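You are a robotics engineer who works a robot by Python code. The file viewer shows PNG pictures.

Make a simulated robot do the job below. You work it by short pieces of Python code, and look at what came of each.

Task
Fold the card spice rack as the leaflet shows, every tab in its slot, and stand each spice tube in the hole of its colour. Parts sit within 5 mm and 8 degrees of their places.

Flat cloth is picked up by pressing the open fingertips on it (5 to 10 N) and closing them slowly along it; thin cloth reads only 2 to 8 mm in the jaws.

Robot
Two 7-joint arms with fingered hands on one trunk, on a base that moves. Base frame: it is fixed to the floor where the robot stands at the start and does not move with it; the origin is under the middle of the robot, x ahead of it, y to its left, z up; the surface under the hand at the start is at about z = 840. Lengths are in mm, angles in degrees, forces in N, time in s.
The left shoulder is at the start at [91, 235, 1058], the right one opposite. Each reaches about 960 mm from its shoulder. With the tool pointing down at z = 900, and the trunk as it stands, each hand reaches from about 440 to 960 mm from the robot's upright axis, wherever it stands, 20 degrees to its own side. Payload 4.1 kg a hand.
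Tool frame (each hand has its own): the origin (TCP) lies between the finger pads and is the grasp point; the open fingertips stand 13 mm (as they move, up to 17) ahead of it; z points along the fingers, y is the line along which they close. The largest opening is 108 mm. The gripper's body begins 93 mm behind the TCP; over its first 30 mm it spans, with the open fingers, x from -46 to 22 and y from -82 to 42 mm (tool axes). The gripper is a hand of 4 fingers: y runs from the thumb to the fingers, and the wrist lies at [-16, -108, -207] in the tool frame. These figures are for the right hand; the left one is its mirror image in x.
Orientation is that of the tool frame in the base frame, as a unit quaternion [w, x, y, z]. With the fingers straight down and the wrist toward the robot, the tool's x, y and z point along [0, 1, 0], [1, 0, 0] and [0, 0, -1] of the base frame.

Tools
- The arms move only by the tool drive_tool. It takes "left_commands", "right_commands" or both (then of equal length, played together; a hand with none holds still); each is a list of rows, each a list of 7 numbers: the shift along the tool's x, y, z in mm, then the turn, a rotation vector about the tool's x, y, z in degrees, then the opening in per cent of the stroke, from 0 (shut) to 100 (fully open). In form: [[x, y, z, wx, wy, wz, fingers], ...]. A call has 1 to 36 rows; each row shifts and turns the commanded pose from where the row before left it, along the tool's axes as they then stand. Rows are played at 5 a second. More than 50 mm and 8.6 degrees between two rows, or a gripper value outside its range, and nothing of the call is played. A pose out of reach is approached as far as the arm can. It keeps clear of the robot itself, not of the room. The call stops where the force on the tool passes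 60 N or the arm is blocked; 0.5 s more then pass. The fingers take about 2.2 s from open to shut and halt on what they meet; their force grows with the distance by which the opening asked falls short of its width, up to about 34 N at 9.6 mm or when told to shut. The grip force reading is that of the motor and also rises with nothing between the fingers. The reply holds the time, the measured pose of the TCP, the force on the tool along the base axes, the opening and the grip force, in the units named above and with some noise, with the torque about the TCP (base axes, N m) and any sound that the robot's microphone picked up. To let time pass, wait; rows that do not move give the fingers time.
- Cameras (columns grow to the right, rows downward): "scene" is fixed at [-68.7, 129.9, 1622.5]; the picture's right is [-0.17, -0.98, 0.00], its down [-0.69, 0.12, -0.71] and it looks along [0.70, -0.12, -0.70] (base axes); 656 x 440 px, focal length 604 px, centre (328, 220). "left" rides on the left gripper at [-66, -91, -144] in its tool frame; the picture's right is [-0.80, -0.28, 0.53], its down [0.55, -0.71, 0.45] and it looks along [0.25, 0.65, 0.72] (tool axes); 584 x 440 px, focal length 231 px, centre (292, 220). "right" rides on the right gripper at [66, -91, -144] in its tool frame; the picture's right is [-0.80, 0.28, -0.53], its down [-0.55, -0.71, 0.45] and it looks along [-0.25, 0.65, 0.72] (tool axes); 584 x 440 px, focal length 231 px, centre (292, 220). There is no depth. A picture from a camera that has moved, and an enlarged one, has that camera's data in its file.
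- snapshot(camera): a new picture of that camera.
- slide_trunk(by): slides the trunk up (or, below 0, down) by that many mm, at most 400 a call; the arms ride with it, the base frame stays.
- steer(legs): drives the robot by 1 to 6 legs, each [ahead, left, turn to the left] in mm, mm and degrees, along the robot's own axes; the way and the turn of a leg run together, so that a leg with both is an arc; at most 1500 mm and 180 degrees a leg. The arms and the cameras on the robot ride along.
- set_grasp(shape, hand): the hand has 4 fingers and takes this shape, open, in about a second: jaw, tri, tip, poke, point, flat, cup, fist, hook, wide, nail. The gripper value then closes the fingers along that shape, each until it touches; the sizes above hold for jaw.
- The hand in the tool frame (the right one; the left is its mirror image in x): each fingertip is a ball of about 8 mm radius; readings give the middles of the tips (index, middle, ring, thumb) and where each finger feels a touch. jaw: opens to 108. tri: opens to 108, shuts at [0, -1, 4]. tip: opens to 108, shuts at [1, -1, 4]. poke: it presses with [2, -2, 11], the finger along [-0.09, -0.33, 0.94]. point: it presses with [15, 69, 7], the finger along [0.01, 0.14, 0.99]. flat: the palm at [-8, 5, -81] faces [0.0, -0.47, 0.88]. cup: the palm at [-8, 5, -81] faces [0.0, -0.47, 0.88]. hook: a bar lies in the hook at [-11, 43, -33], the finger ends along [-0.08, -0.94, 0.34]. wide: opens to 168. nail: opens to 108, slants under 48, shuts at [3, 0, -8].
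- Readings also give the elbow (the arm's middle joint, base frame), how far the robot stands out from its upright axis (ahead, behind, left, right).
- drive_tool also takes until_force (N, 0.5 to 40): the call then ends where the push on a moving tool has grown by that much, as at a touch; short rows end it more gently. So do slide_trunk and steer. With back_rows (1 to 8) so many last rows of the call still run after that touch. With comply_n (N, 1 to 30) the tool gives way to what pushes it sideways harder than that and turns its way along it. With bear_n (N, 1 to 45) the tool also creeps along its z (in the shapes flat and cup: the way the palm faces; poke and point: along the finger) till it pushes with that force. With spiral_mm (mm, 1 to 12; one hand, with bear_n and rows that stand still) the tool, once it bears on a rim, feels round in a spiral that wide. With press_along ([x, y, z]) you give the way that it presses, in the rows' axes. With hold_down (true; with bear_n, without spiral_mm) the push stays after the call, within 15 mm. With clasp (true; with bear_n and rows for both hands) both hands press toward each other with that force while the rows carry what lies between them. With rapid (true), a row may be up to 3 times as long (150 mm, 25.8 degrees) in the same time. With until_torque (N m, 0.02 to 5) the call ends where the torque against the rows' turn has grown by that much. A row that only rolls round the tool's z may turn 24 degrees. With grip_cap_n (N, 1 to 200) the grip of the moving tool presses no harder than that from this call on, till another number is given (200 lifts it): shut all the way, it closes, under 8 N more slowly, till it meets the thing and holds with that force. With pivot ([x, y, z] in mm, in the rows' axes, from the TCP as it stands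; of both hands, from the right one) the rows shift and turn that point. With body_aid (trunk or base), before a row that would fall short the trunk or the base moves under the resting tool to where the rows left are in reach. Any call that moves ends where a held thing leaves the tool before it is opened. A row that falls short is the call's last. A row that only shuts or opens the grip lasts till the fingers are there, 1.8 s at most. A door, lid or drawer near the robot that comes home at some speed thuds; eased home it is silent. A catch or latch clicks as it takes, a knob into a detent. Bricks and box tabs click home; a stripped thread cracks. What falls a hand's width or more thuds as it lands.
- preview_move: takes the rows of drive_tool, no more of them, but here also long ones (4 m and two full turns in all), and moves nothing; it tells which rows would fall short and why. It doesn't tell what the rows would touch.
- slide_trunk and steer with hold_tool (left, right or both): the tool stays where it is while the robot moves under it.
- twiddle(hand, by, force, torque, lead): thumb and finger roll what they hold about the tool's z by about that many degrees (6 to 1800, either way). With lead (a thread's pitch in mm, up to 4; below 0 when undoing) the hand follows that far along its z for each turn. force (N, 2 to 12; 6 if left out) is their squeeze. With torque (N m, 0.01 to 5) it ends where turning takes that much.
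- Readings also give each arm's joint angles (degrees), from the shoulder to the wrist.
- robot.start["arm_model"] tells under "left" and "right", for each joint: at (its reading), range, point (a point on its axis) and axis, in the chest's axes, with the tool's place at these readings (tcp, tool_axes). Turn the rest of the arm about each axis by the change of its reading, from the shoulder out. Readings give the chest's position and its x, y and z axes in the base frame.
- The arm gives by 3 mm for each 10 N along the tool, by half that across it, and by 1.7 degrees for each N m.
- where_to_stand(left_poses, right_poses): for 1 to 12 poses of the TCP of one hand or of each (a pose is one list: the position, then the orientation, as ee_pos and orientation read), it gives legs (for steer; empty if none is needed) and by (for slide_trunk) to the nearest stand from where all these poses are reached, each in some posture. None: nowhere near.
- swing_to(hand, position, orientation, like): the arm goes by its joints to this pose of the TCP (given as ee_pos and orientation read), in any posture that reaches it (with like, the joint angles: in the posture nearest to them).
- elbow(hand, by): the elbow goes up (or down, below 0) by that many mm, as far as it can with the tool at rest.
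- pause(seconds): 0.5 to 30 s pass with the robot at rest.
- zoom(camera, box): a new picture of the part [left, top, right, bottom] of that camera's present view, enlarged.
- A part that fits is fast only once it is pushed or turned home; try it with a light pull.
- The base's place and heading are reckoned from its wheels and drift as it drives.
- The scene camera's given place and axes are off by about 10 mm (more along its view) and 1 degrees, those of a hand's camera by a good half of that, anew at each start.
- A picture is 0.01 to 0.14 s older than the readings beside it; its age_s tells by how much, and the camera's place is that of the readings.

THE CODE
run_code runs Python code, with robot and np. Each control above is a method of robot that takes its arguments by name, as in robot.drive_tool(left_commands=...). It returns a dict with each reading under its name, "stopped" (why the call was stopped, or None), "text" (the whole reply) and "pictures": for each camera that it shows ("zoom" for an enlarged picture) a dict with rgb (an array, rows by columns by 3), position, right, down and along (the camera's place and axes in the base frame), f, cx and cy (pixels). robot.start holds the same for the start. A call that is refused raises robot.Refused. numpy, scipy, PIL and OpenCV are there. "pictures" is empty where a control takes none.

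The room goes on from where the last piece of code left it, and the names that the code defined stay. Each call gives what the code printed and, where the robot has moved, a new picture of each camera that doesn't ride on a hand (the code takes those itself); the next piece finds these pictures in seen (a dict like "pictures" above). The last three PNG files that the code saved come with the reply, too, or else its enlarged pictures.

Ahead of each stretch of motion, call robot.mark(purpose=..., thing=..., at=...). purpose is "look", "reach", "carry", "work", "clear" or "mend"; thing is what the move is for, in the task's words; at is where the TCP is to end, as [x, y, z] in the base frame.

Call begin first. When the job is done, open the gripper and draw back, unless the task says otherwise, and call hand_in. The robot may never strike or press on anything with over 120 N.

Request:
begin()

```text
The code runs in /workdir/runs/start0.
time_s: 0.0
left_ee_pos: [621.4, 261.9, 1078.2]
left_orientation: [-0.001, 0.707, 0.707, 0.0]
left_ft_force: [0.1, -0.3, -0.4]
left_wrist_torque: [-0.01, 0.0, -0.01]
left_width: 107.4
left_grip_force: 0.1
left_shape: jaw
left_fingertips: [[-9.4, 60.9, 3.8], [10.3, 61.5, 4.3], [28.4, 61.1, 0.4], [6.9, -61.3, 2.6]]
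left_joint angles: [72.2, 64.6, -31.0, 118.7, 72.4, -104.1, 60.1]
left_elbow: [356.6, 509.1, 1082.3]
right_ee_pos: [562.6, -180.5, 1052.2]
right_orientation: [-0.001, 0.707, 0.707, 0.0]
right_ft_force: [0.3, 0.0, 0.3]
right_wrist_torque: [-0.02, 0.0, 0.04]
right_width: 107.8
right_grip_force: 0.0
right_shape: jaw
right_fingertips: [[9.4, 60.9, 4.8], [-10.5, 61.6, 4.1], [-27.5, 62.4, -0.1], [-7.5, -60.7, 1.7]]
right_joint angles: [81.6, 63.3, -37.5, 109.5, -105.7, 102.5, -122.8]
right_elbow: [371.0, -489.8, 1123.3]
trunk travel left (down, up): [-550.0, 390.0]
robot x, y, heading: [-1.4, 0.9, -0.0]
stands out: [703.0, 289.0, 591.0, 570.0]
chest position: [4.4, 0.4, 1043.5]
chest axes: [[1.0, 0.0, -0.0042], [0.0, 1.0, -0.0002], [0.0042, 0.0002, 1.0]]
at 0 s; pictures: scene
```

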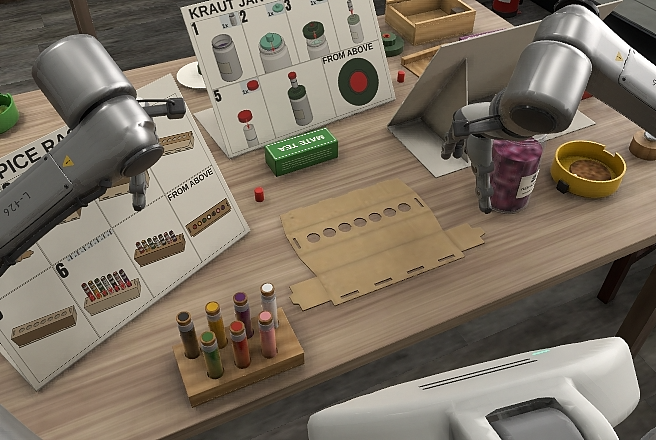

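```python
from PIL import Image
import os
print(os.getcwd())
print(robot.start.keys())
def save(p,name,scale=1):
    im=Image.fromarray(p['rgb'].astype(np.uint8))
    if scale!=1: im=im.resize((int(im.width*scale),int(im.height*scale)),Image.LANCZOS)
    im.save(name)
def cam(p): return {k:(np.round(v,4) if k!='rgb' else v.shape) for k,v in p.items()}
r=robot.zoom(camera='scene',box=[260,160,500,320]); z=r['pictures']['zoom']; print(cam(z)); save(z,'z1.png')
r=robot.snapshot(camera='left'); L=r['pictures']['left']; print(cam(L)); save(L,'l.png',2)
r=robot.snapshot(camera='right'); R=r['pictures']['right']; print(cam(R)); save(R,'r.png',2)
print(cam(robot.start['pictures']['scene']))
print(robot.start['arm_model'])
```

```text
/workdir/runs/start0
dict_keys(['stopped', 'text', 'time_s', 'left_ee_pos', 'left_orientation', 'left_ft_force', 'left_wrist_torque', 'left_width', 'left_grip_force', 'left_shape', 'left_fingertips', 'left_joint angles', 'left_elbow', 'right_ee_pos', 'right_orientation', 'right_ft_force', 'right_wrist_torque', 'right_width', 'right_grip_force', 'right_shape', 'right_fingertips', 'right_joint angles', 'right_elbow', 'trunk travel left (down, up)', 'robot x, y, heading', 'stands out', 'chest position', 'chest axes', 'pictures', 'arm_model'])
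{'position': array([ -68.7,  129.9, 1622.5]), 'right': array([-0.1726, -0.985 ,  0.    ]), 'down': array([-0.6921,  0.1213, -0.7115]), 'along': array([ 0.7009, -0.1228, -0.7026]), 'f': np.float64(1652.1), 'cx': np.float64(185.9), 'cy': np.float64(165.3), 'age_s': np.float64(0.087), 'rgb': (440, 656, 3)}
{'position': array([ 530.3,  199.3, 1223. ]), 'right': array([-0.2832, -0.7971, -0.5333]), 'down': array([-0.7064,  0.5495, -0.446 ]), 'along': array([ 0.6487,  0.2505, -0.7187]), 'f': np.float64(230.7), 'cx': np.float64(292.0), 'cy': np.float64(220.0), 'age_s': np.float64(0.033), 'rgb': (440, 584, 3)}
{'position': array([ 470.3, -116.3, 1196.9]), 'right': array([ 0.2836, -0.7974,  0.5326]), 'down': array([-0.706 , -0.5495, -0.4468]), 'along': array([ 0.649 , -0.2493, -0.7188]), 'f': np.float64(230.7), 'cx': np.float64(292.0), 'cy': np.float64(220.0), 'age_s': np.float64(0.055), 'rgb': (440, 584, 3)}
{'position': array([ -68.7,  129.9, 1622.5]), 'right': array([-0.1726, -0.985 ,  0.    ]), 'down': array([-0.6921,  0.1213, -0.7115]), 'along': array([ 0.7009, -0.1228, -0.7026]), 'f': np.float64(604.4), 'cx': np.float64(328.0), 'cy': np.float64(220.0), 'age_s': np.float64(0.087), 'rgb': (440, 656, 3)}
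{'left': {'at': [72.16, 64.59, -31.01, 118.68, 72.43, -104.13, 60.09], 'range': [[-66.0, 170.0], [-23.0, 147.0], [-147.0, 147.0], [2.0, 144.0], [-164.0, 164.0], [-115.0, 115.0], [-172.0, 172.0]], 'point': [[65.6, 165.5, 0.6], [86.3, 234.6, 15.1], [160.3, 322.4, 17.7], [352.5, 510.3, 41.6], [404.7, 434.5, 102.3], [502.5, 278.3, 246.1], [535.9, 278.3, 202.4]], 'axis': [[0.0012, -0.9553, -0.2957], [0.3025, -0.2815, 0.9106], [-0.6442, -0.7645, -0.0223], [0.4463, -0.352, -0.8228], [-0.2358, 0.8407, -0.4875], [-0.6883, -0.4986, -0.5269], [-0.6077, -0.0003, 0.7942]], 'slides': [False, False, False, False, False, False, False], 'tcp': [612.2, 262.1, 39.9], 'tool_axes': [[-0.0001, 1.0, 0.0003], [1.0, 0.0001, 0.0074], [0.0074, 0.0003, -1.0]]}, 'right': {'at': [81.55, 63.29, -37.51, 109.52, -105.73, 102.53, -122.78], 'range': [[-66.0, 170.0], [-23.0, 147.0], [-147.0, 147.0], [2.0, 144.0], [-164.0, 164.0], [-115.0, 115.0], [-172.0, 172.0]], 'point': [[65.6, -165.8, 0.6], [87.1, -234.0, 18.4], [165.8, -316.5, 32.0], [366.8, -489.6, 81.5], [423.3, -417.8, 143.1], [444.3, -198.3, 220.7], [477.7, -198.2, 177.0]], 'axis': [[-0.0012, -0.9554, 0.2953], [-0.1429, -0.2921, -0.9456], [0.6854, -0.7185, 0.1184], [-0.4794, -0.3228, 0.8161], [0.2876, 0.8207, 0.4936], [-0.6682, 0.5412, -0.5105], [0.6074, 0.0005, -0.7944]], 'slides': [False, False, False, False, False, False, False], 'tcp': [554.0, -181.9, 14.5], 'tool_axes': [[-0.0005, 1.0, 0.0003], [1.0, 0.0005, 0.007], [0.007, 0.0003, -1.0]]}}
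at 0 s; pictures: z1.png, l.png, r.png
```

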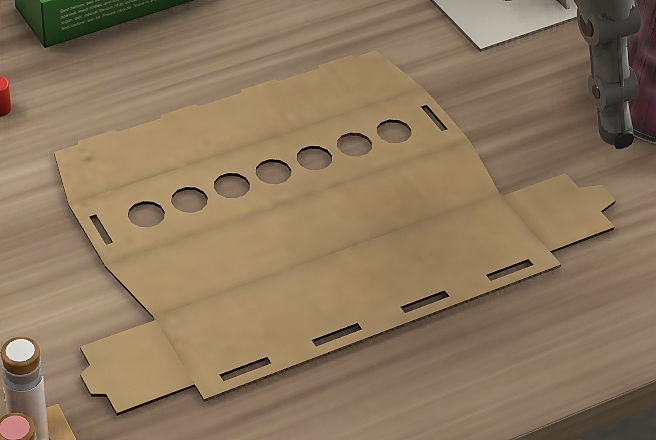

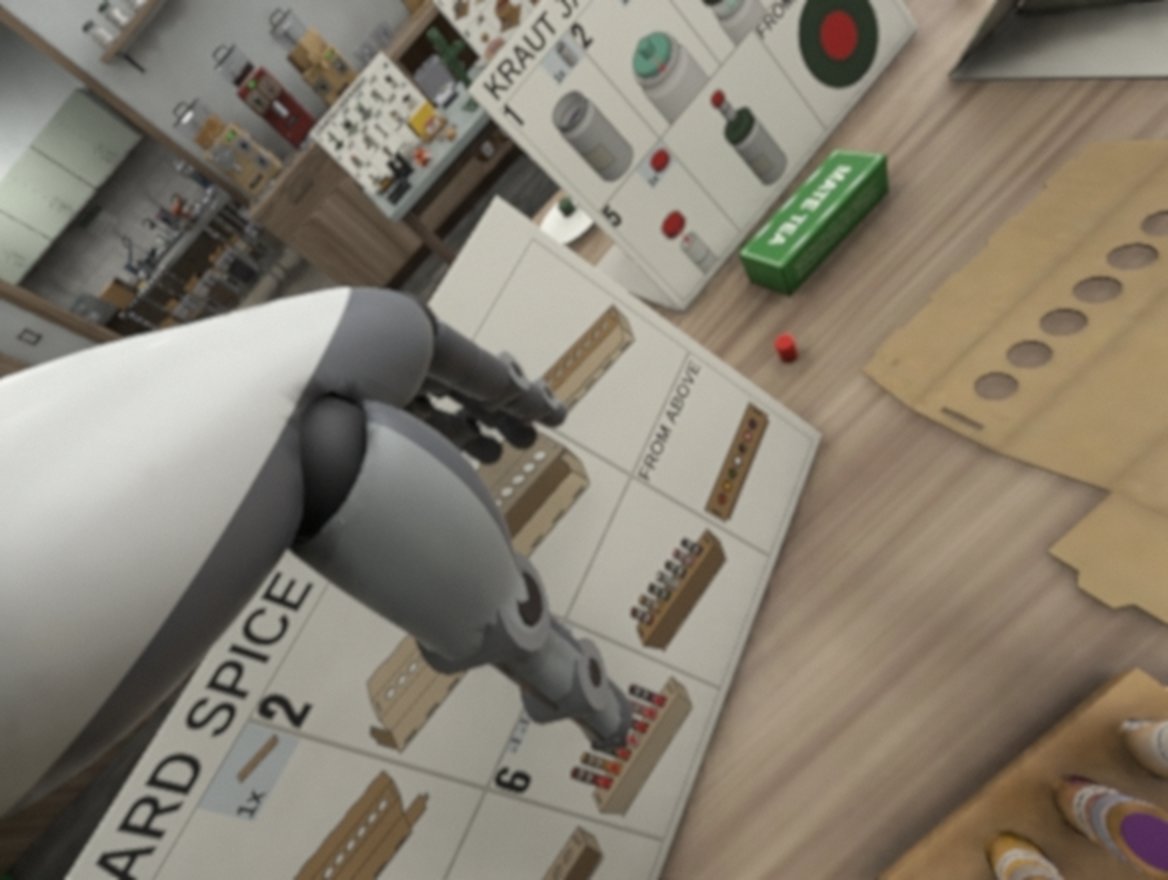

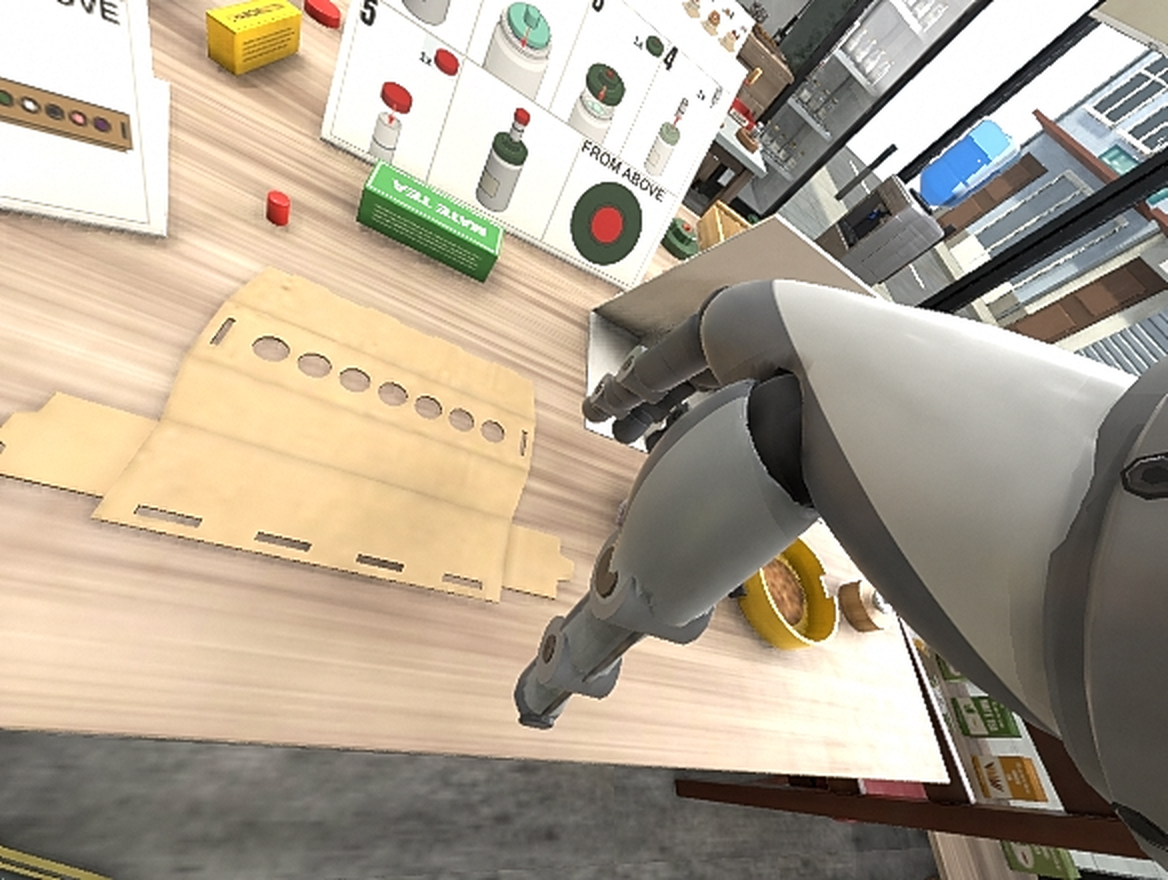

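```python
def zoom(c,box,name,scale=1.5):
    z=robot.zoom(camera=c,box=box)['pictures']['zoom']; save(z,name,scale); return z
z=zoom('scene',[0,230,180,390],'a.png')
z=zoom('scene',[110,110,260,290],'b.png')
z=zoom('scene',[160,270,320,410],'c.png')
```

```text
at 0 s; pictures: a.png, b.png, c.png
```

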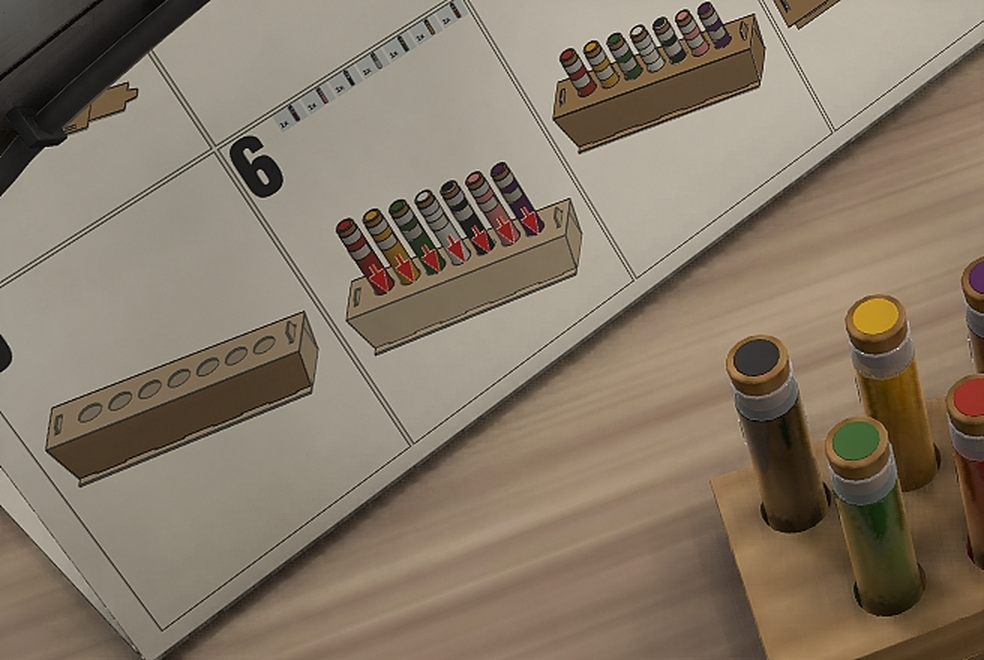

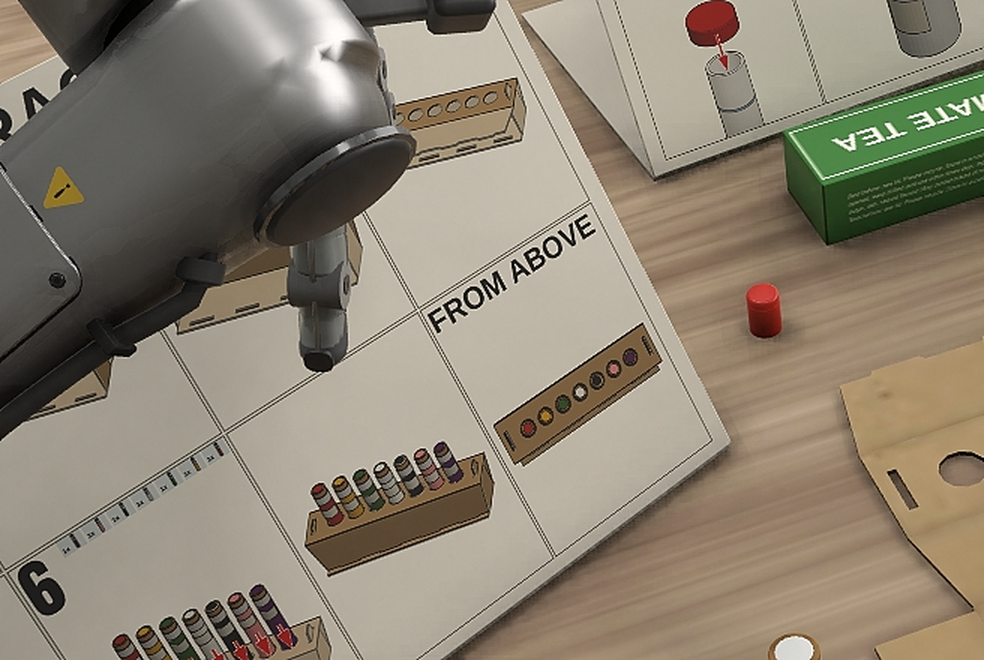

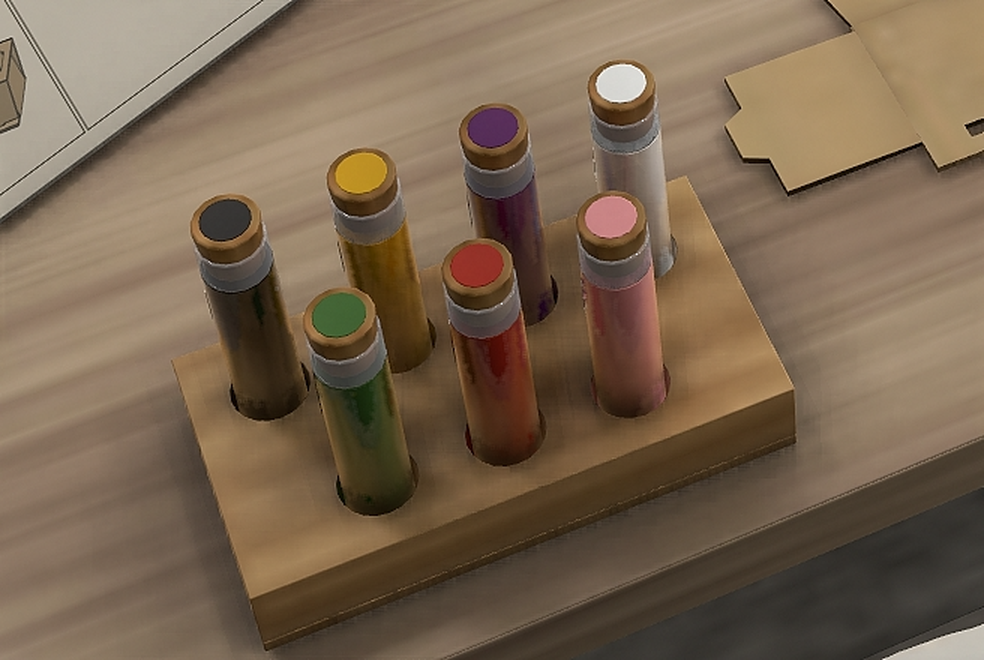

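```python
z=zoom('left',[100,310,330,440],'a.png')
z=zoom('left',[230,130,410,340],'b.png')
z=zoom('right',[0,0,110,100],'c.png')
```

```text
at 0 s; pictures: a.png, b.png, c.png
```

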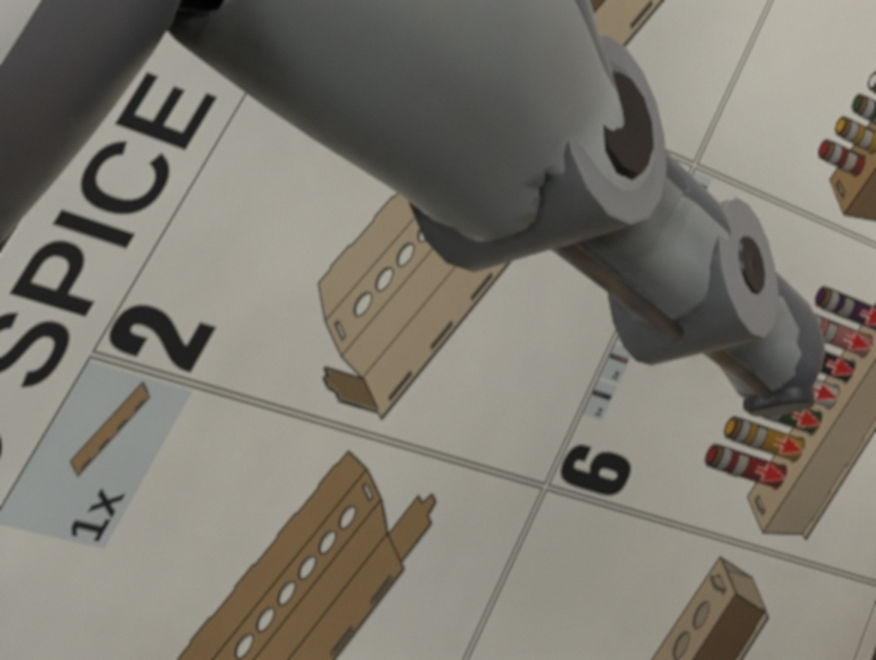

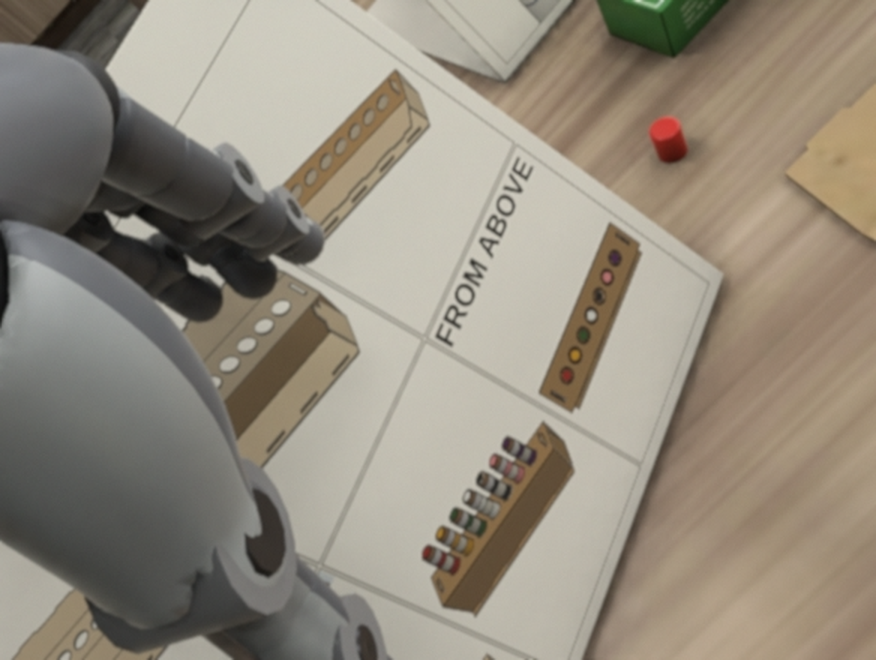

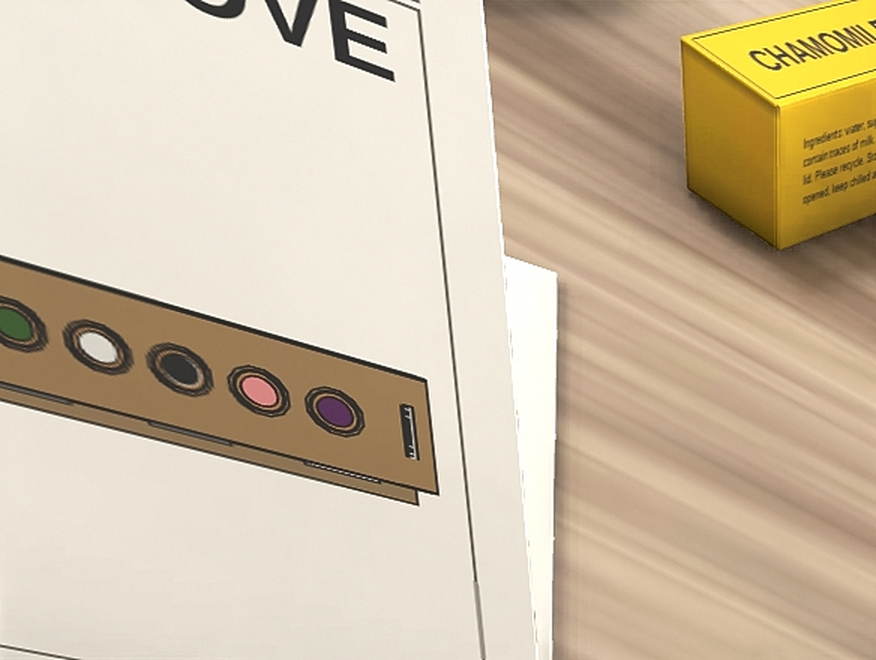

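```python
zs1=zoom('scene',[270,200,400,320],'a.png',2)
zs2=zoom('scene',[370,170,500,290],'b.png',2)
zr1=zoom('right',[0,120,300,320],'c.png',2)
for z in (zs1,zs2,zr1): print(cam(z))
```

```text
{'position': array([ -68.7,  129.9, 1622.5]), 'right': array([-0.1726, -0.985 ,  0.    ]), 'down': array([-0.6921,  0.1213, -0.7115]), 'along': array([ 0.7009, -0.1228, -0.7026]), 'f': np.float64(2216.3), 'cx': np.float64(302.3), 'cy': np.float64(73.3), 'age_s': np.float64(0.087), 'rgb': (440, 656, 3)}
{'position': array([ -68.7,  129.9, 1622.5]), 'right': array([-0.1726, -0.985 ,  0.    ]), 'down': array([-0.6921,  0.1213, -0.7115]), 'along': array([ 0.7009, -0.1228, -0.7026]), 'f': np.float64(2216.3), 'cx': np.float64(-64.3), 'cy': np.float64(183.3), 'age_s': np.float64(0.087), 'rgb': (440, 656, 3)}
{'position': array([ 470.3, -116.3, 1196.9]), 'right': array([ 0.2836, -0.7974,  0.5326]), 'down': array([-0.706 , -0.5495, -0.4468]), 'along': array([ 0.649 , -0.2493, -0.7188]), 'f': np.float64(449.2), 'cx': np.float64(568.4), 'cy': np.float64(220.0), 'age_s': np.float64(0.055), 'rgb': (440, 584, 3)}
at 0 s; pictures: a.png, b.png, c.png
```

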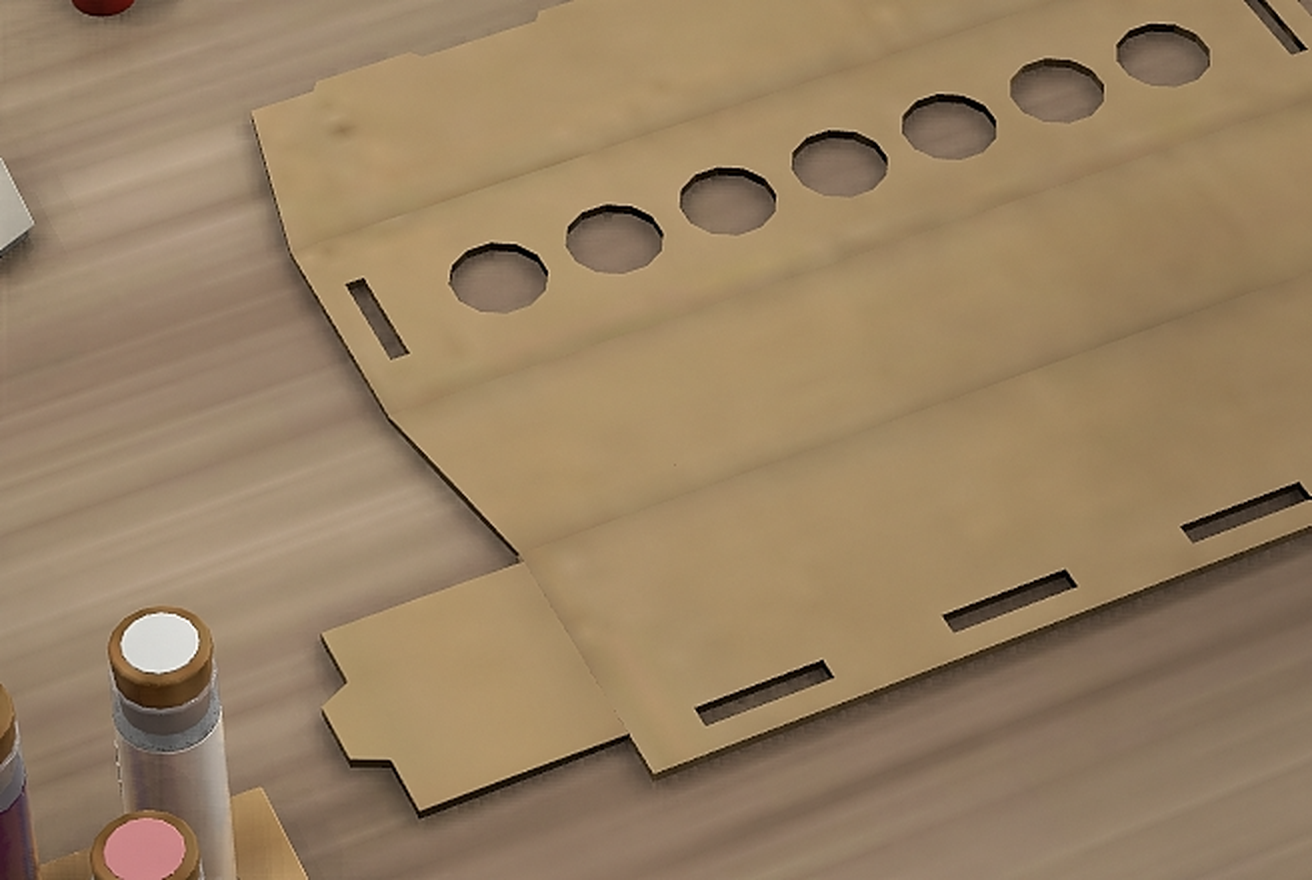

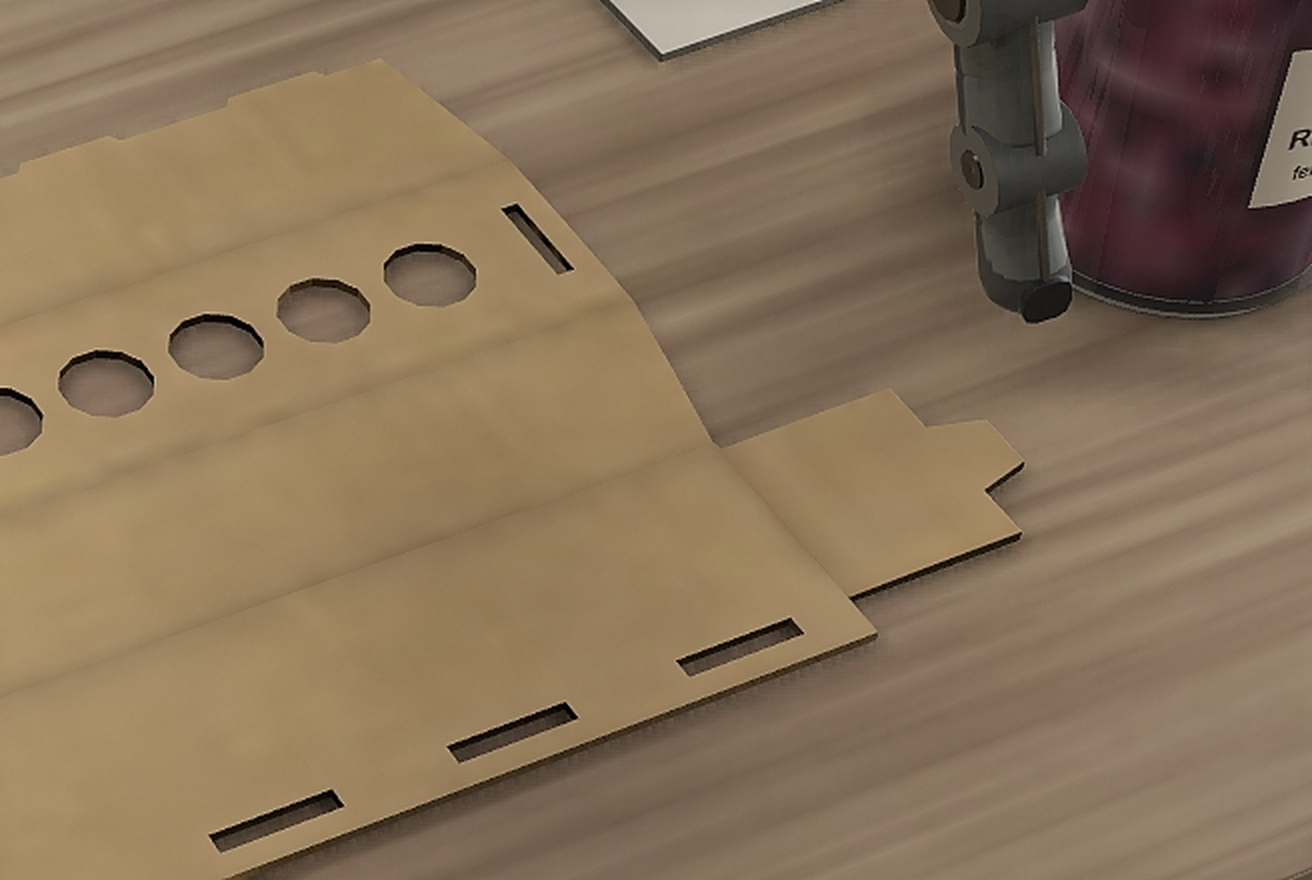

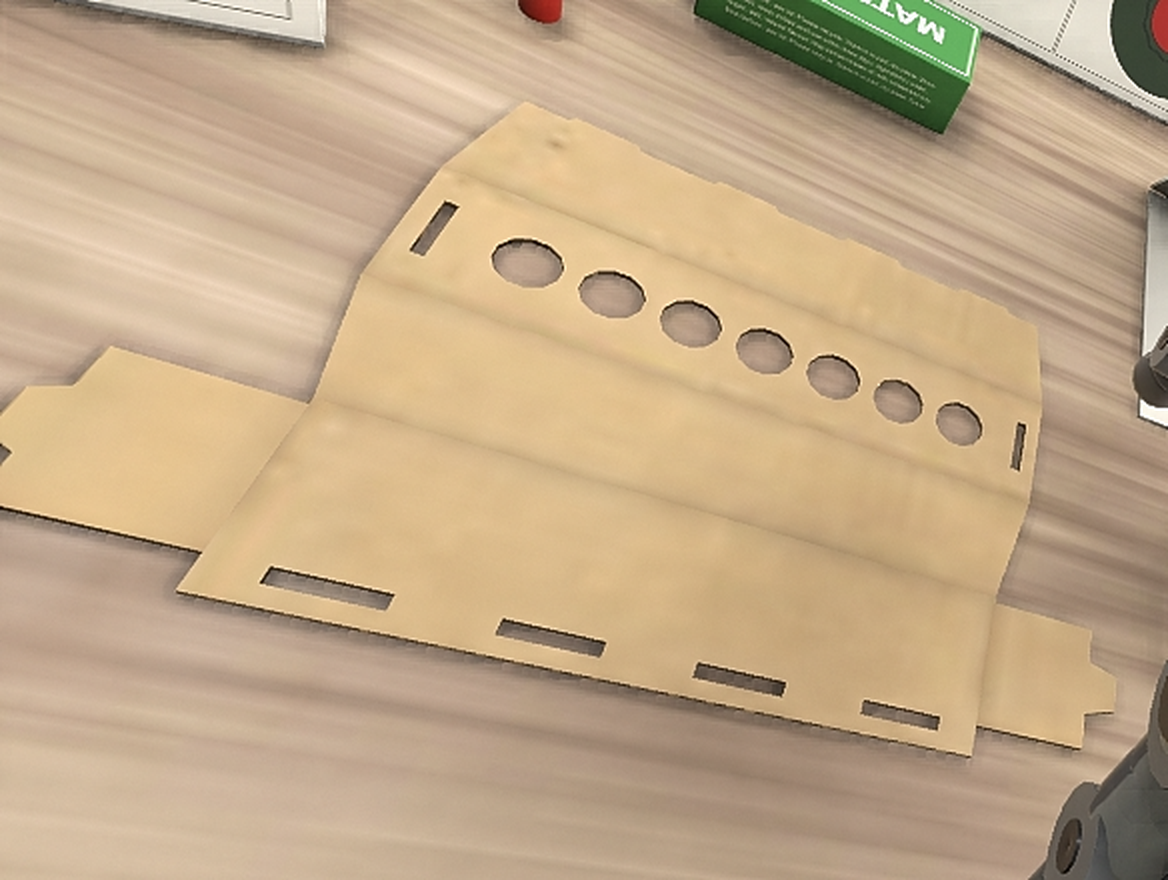

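```python
np.set_printoptions(precision=1,suppress=True,linewidth=160)
def ray(p,uv,s=1):
    u,v=uv[0]/s,uv[1]/s
    d=np.array(p['along'])+np.array(p['right'])*(u-p['cx'])/p['f']+np.array(p['down'])*(v-p['cy'])/p['f']
    return np.array(p['position'],float),d/np.linalg.norm(d)
def tri(*rays):
    A=np.zeros((3,3));b=np.zeros(3)
    for o,d in rays:
        M=np.eye(3)-np.outer(d,d);A+=M;b+=M@o
    x=np.linalg.solve(A,b)
    return x,[np.linalg.norm(np.cross(x-o,d)) for o,d in rays]
def onz(r,z):
    o,d=r; return o+d*(z-o[2])/d[2]
def proj(p,X,s=1):
    d=np.array(X,float)-p['position']; w=d@p['along']
    return np.array([p['cx']+p['f']*(d@p['right'])/w,p['cy']+p['f']*(d@p['down'])/w])*s
obs={
'FL':(zs1,(653,771),(177,591)),'BL':(zs1,(520,556),(312,402)),'Lhn':(zs1,(628,735),(201,551)),'Lof':(zs1,(321,635),(110,347)),
'Ltbf':(zs1,(346,682),(75,385)),'Lttf':(zs1,(322,711),(27,386)),'BTl':(zs1,(390,416),(362,273)),'TFl':(zs1,(292,251),(443,167)),'FEl':(zs1,(252,111),(526,101)),
'FR':(zs2,(877,633),(971,756)),'BR':(zs2,(714,442),(997,598)),'Rhn':(zs2,(850,598),(977,726)),'Ron':(zs2,(1021,534),(1081,748)),'Rof':(zs2,(891,389),(1092,632)),
'Rtbn':(zs2,(986,490),(1085,714)),'Rttn':(zs2,(1024,463),(1114,712)),'Rttf':(zs2,(989,420),(1116,678)),'Rtbf':(zs2,(926,427),(1091,663)),
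'BTr':(zs2,(634,298),(1029,503)),'TFr':(zs2,(509,159),(1042,403)),'FEr':(zs2,(381,59),(1038,325))}
for k,(z,a,b) in obs.items():
    x,e=tri(ray(z,a,2),ray(zr1,b,2)); print(k,x,np.round(e,1),onz(ray(z,a,2),842),onz(ray(zr1,b,2),842))
zl1=zoom('left',[400,50,584,330],'a.png',2); print(cam(zl1))
```

```text
FL [528.7  17.6 830.1] [4.1 4.1] [516.1  16.7 842. ] [529.5  16.6 842. ]
BL [595.9  36.4 830.4] [4.2 4.2] [581.7  35.6 842. ] [595.2  34.8 842. ]
Lhn [540.5  21.6 829.9] [4.8 4.8] [526.8  20.3 842. ] [541.4  20.8 842. ]
Lof [580.2  85.2 831.3] [4.5 4.5] [566.6  83.5 842. ] [580.5  82.8 842. ]
Ltbf [565.7  81.4 830.9] [4.4 4.4] [552.3  79.7 842. ] [566.2  79.  842. ]
Lttf [559.   88.1 830.9] [4.9 4.9] [545.1  86.1 842. ] [560.   85.8 842. ]
BTl [644.1  60.1 832.1] [4.9 4.9] [629.5  59.  842. ] [643.9  58.9 842. ]
TFl [701.4  75.9 833.2] [4.3 4.3] [687.3  75.1 842. ] [700.3  74.1 842. ]
FEl [751.9  79.5 834.5] [4.5 4.5] [737.9  79.  842. ] [751.4  78.3 842. ]
FR [ 608.  -236.7  809.7] [3. 3.] [ 580.7 -225.1  842. ] [ 597.2 -223.9  842. ]
BR [ 681.1 -217.8  807.8] [3.8 3.8] [ 648.  -206.4  842. ] [ 664.1 -205.7  842. ]
Rhn [ 621.2 -234.2  808.8] [3.2 3.2] [ 592.5 -222.4  842. ] [ 609.1 -221.2  842. ]
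Ron [ 640.5 -288.4  801.1] [2.2 2.2] [ 605.4 -269.9  842. ] [ 623.  -268.5  842. ]
Rof [ 699.5 -274.3  797.9] [2.9 2.9] [ 658.2 -255.6  842. ] [ 674.6 -254.3  842. ]
Rtbn [ 656.4 -284.5  801.6] [2.5 2.5] [ 620.9 -266.7  842. ] [ 637.5 -264.9  842. ]
Rttn [ 667.3 -300.3  797.6] [1.9 1.9] [ 628.  -279.1  842. ] [ 645.4 -278.1  842. ]
Rttf [ 684.9 -296.6  796.5] [2.7 2.7] [ 643.6 -275.8  842. ] [ 660.6 -273.6  842. ]
Rtbf [ 683.5 -278.9  798.8] [2.2 2.2] [ 644.  -259.6  842. ] [ 660.5 -259.2  842. ]
BTr [ 734.8 -211.3  811.2] [5.1 5.1] [ 700.9 -202.1  842. ] [ 716.8 -200.1  842. ]
TFr [ 783.4 -189.8  824. ] [6.1 6.1] [ 757.5 -185.2  842. ] [ 774.3 -183.2  842. ]
FEr [ 817.9 -163.8  835.6] [5.9 5.9] [ 802.4 -162.2  842. ] [ 819.3 -161.3  842. ]
{'position': array([ 530.3,  199.3, 1223. ]), 'right': array([-0.3, -0.8, -0.5]), 'down': array([-0.7,  0.5, -0.4]), 'along': array([ 0.6,  0.3, -0.7]), 'f': np.float64(362.6), 'cx': np.float64(125.1), 'cy': np.float64(267.1), 'age_s': np.float64(0.033), 'rgb': (440, 584, 3)}
at 0 s; pictures: a.png
```

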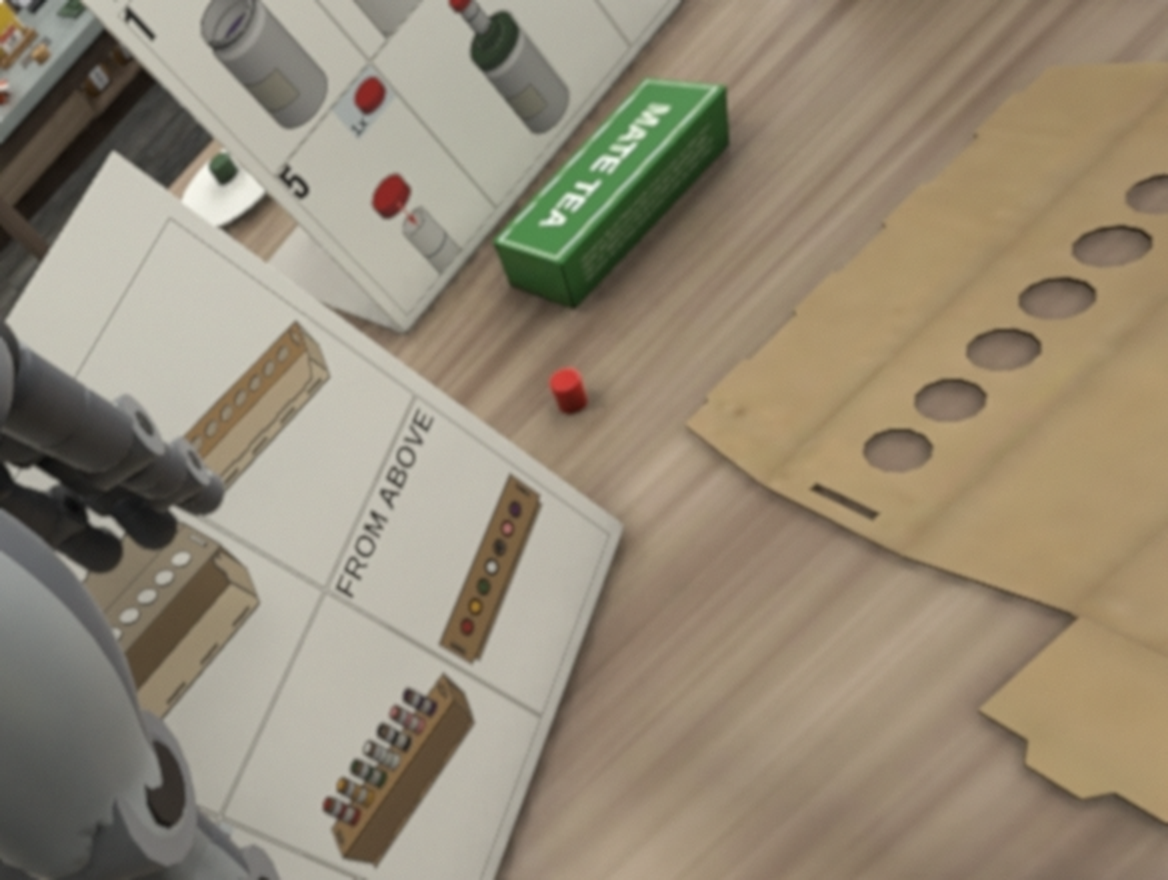

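```python
from scipy.spatial.transform import Rotation as Rot, Slerp
S=dict(robot.start)
LOG=[]
def upd(r):
    global S
    S.update({k:v for k,v in r.items() if k not in('pictures',)}); return r
def q2R(q): return Rot.from_quat([q[1],q[2],q[3],q[0]]).as_matrix()
def R2q(R):
    q=Rot.from_matrix(R).as_quat(); return [q[3],q[0],q[1],q[2]]
def pose(h): return np.array(S[h+'_ee_pos'],float),q2R(S[h+'_orientation'])
PIC0={'scene':robot.start['pictures']['scene'],'left':L,'right':R}
robot.mark(purpose='reach',thing='card blank, end flap',at=[650,-280,900])
r=upd(robot.set_grasp(shape='nail',hand='right')); print(r['text'])
z=zoom('right',[240,160,400,380],'a.png',2)
z=zoom('scene',[430,120,520,225],'b.png',2)
```

```text
time_s: 0.9
left_ee_pos: [621.6, 262.3, 1078.2]
left_orientation: [-0.001, 0.707, 0.707, 0.0]
left_ft_force: [0.0, 0.5, 0.3]
left_wrist_torque: [0.0, -0.01, 0.01]
left_width: 107.4
left_grip_force: 0.0
left_shape: jaw
left_fingertips: [[-9.4, 60.9, 3.8], [10.3, 61.5, 4.3], [28.4, 61.1, 0.4], [6.9, -61.3, 2.6]]
left_joint angles: [72.2, 64.6, -31.0, 118.6, 72.5, -104.1, 60.0]
left_elbow: [358.0, 510.1, 1084.3]
right_ee_pos: [562.8, -180.1, 1052.4]
right_orientation: [-0.001, 0.707, 0.707, 0.0]
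right_ft_force: [0.3, 0.2, -0.2]
right_wrist_torque: [0.03, -0.01, 0.0]
right_width: 99.9
right_grip_force: 0.0
right_shape: nail
right_fingertips: [[0.9, 61.2, 2.8], [-9.2, -3.5, -45.9], [-27.5, -8.5, -56.8], [-7.5, -60.7, 1.7]]
right_joint angles: [81.6, 63.2, -37.6, 109.4, -105.7, 102.6, -122.8]
right_elbow: [373.4, -488.4, 1121.2]
trunk travel left (down, up): [-550.0, 390.0]
robot x, y, heading: [-1.4, 0.9, -0.0]
stands out: [703.0, 289.0, 591.0, 569.0]
chest position: [4.3, 0.4, 1043.5]
chest axes: [[1.0, 0.0, -0.0041], [0.0, 1.0, -0.0002], [0.0041, 0.0002, 1.0]]
at 3 s; pictures: scene, a.png, b.png
```

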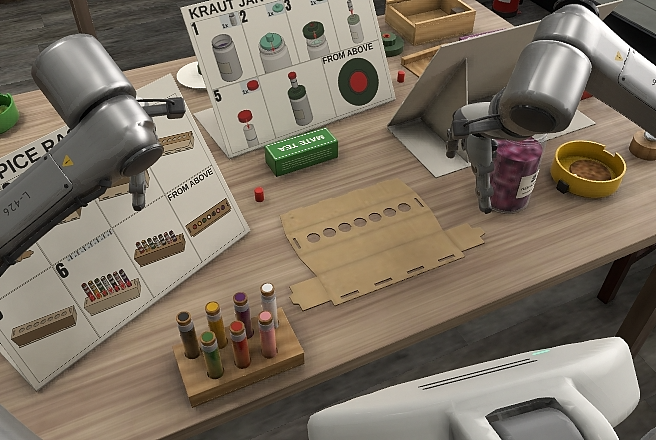

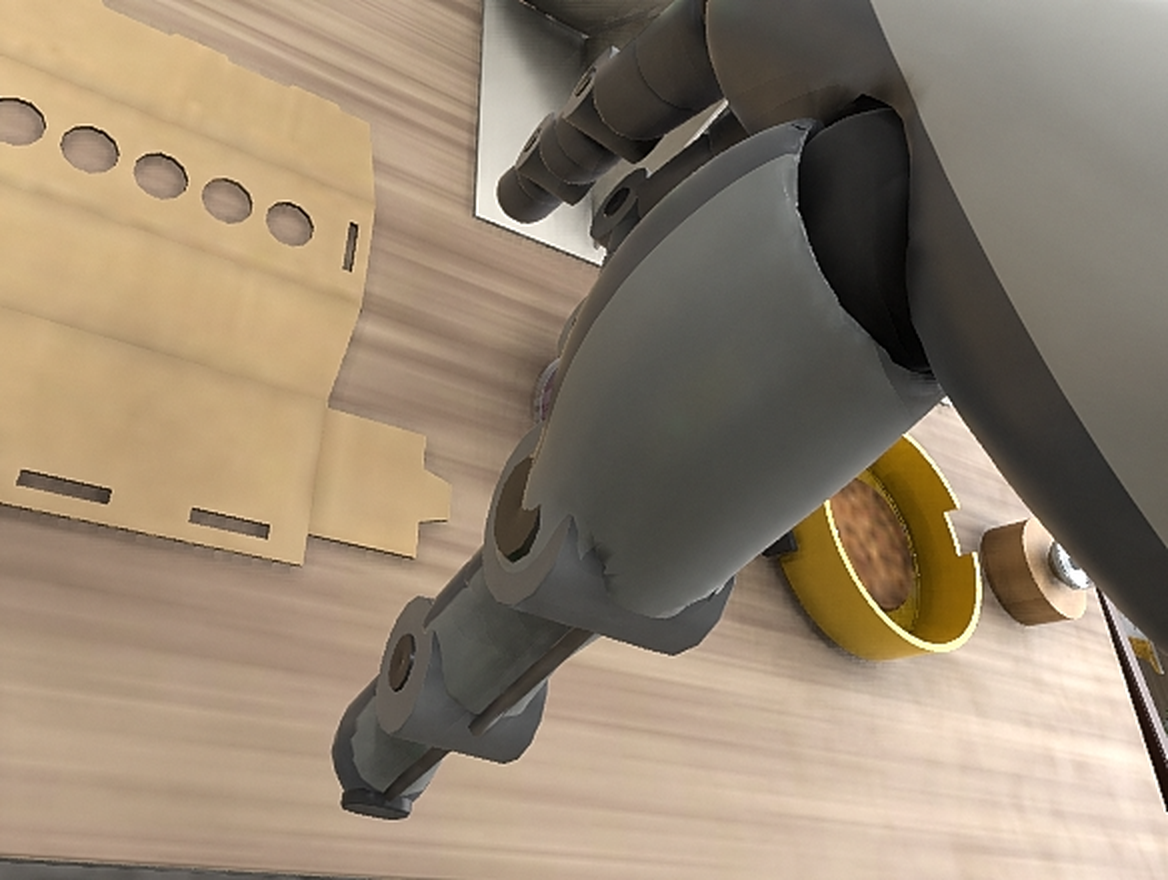

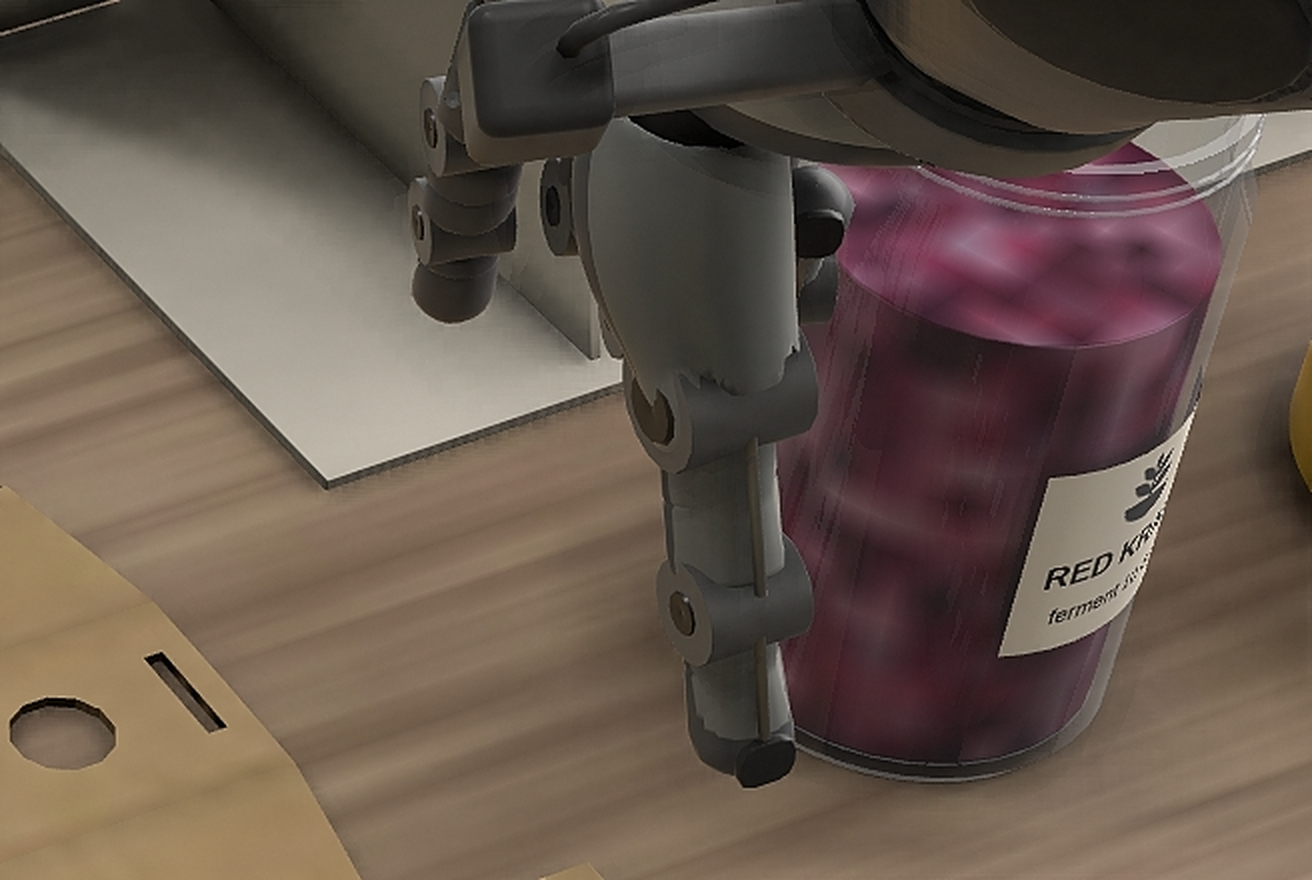

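```python
import cv2
def topdown(p,z,x0,x1,y0,y1,s=1.0,grid=50):
    # image up = +x, left = +y
    H=int((x1-x0)*s);W=int((y1-y0)*s)
    xs=x1-(np.arange(H)+.5)/s; ys=y1-(np.arange(W)+.5)/s
    X,Y=np.meshgrid(xs,ys,indexing='ij'); D=np.stack([X,Y,np.full_like(X,z)],-1)-p['position']
    w=D@p['along']; u=p['cx']+p['f']*(D@p['right'])/w-.5; v=p['cy']+p['f']*(D@p['down'])/w-.5
    u[w<0]=-1
    im=cv2.remap(np.ascontiguousarray(p['rgb'].astype(np.uint8)),u.astype(np.float32),v.astype(np.float32),cv2.INTER_CUBIC)
    if grid:
        for x in np.arange(np.ceil(x0/grid)*grid,x1,grid):
            r=int((x1-x)*s); cv2.line(im,(0,r),(W,r),(0,255,255),1); cv2.putText(im,str(int(x)),(2,r-2),0,0.4,(255,255,0),1)
        for y in np.arange(np.ceil(y0/grid)*grid,y1,grid):
            c=int((y1-y)*s); cv2.line(im,(c,0),(c,H),(0,255,255),1); cv2.putText(im,str(int(y)),(c+2,12),0,0.4,(255,255,0),1)
    return im
Image.fromarray(topdown(seen['scene'],840,300,1100,-600,550,1.1,100)).save('a.png')
Image.fromarray(topdown(zr1,842,480,880,-320,140,2.5,50)).save('b.png')
```

```text
at 3 s; pictures: a.png, b.png
```

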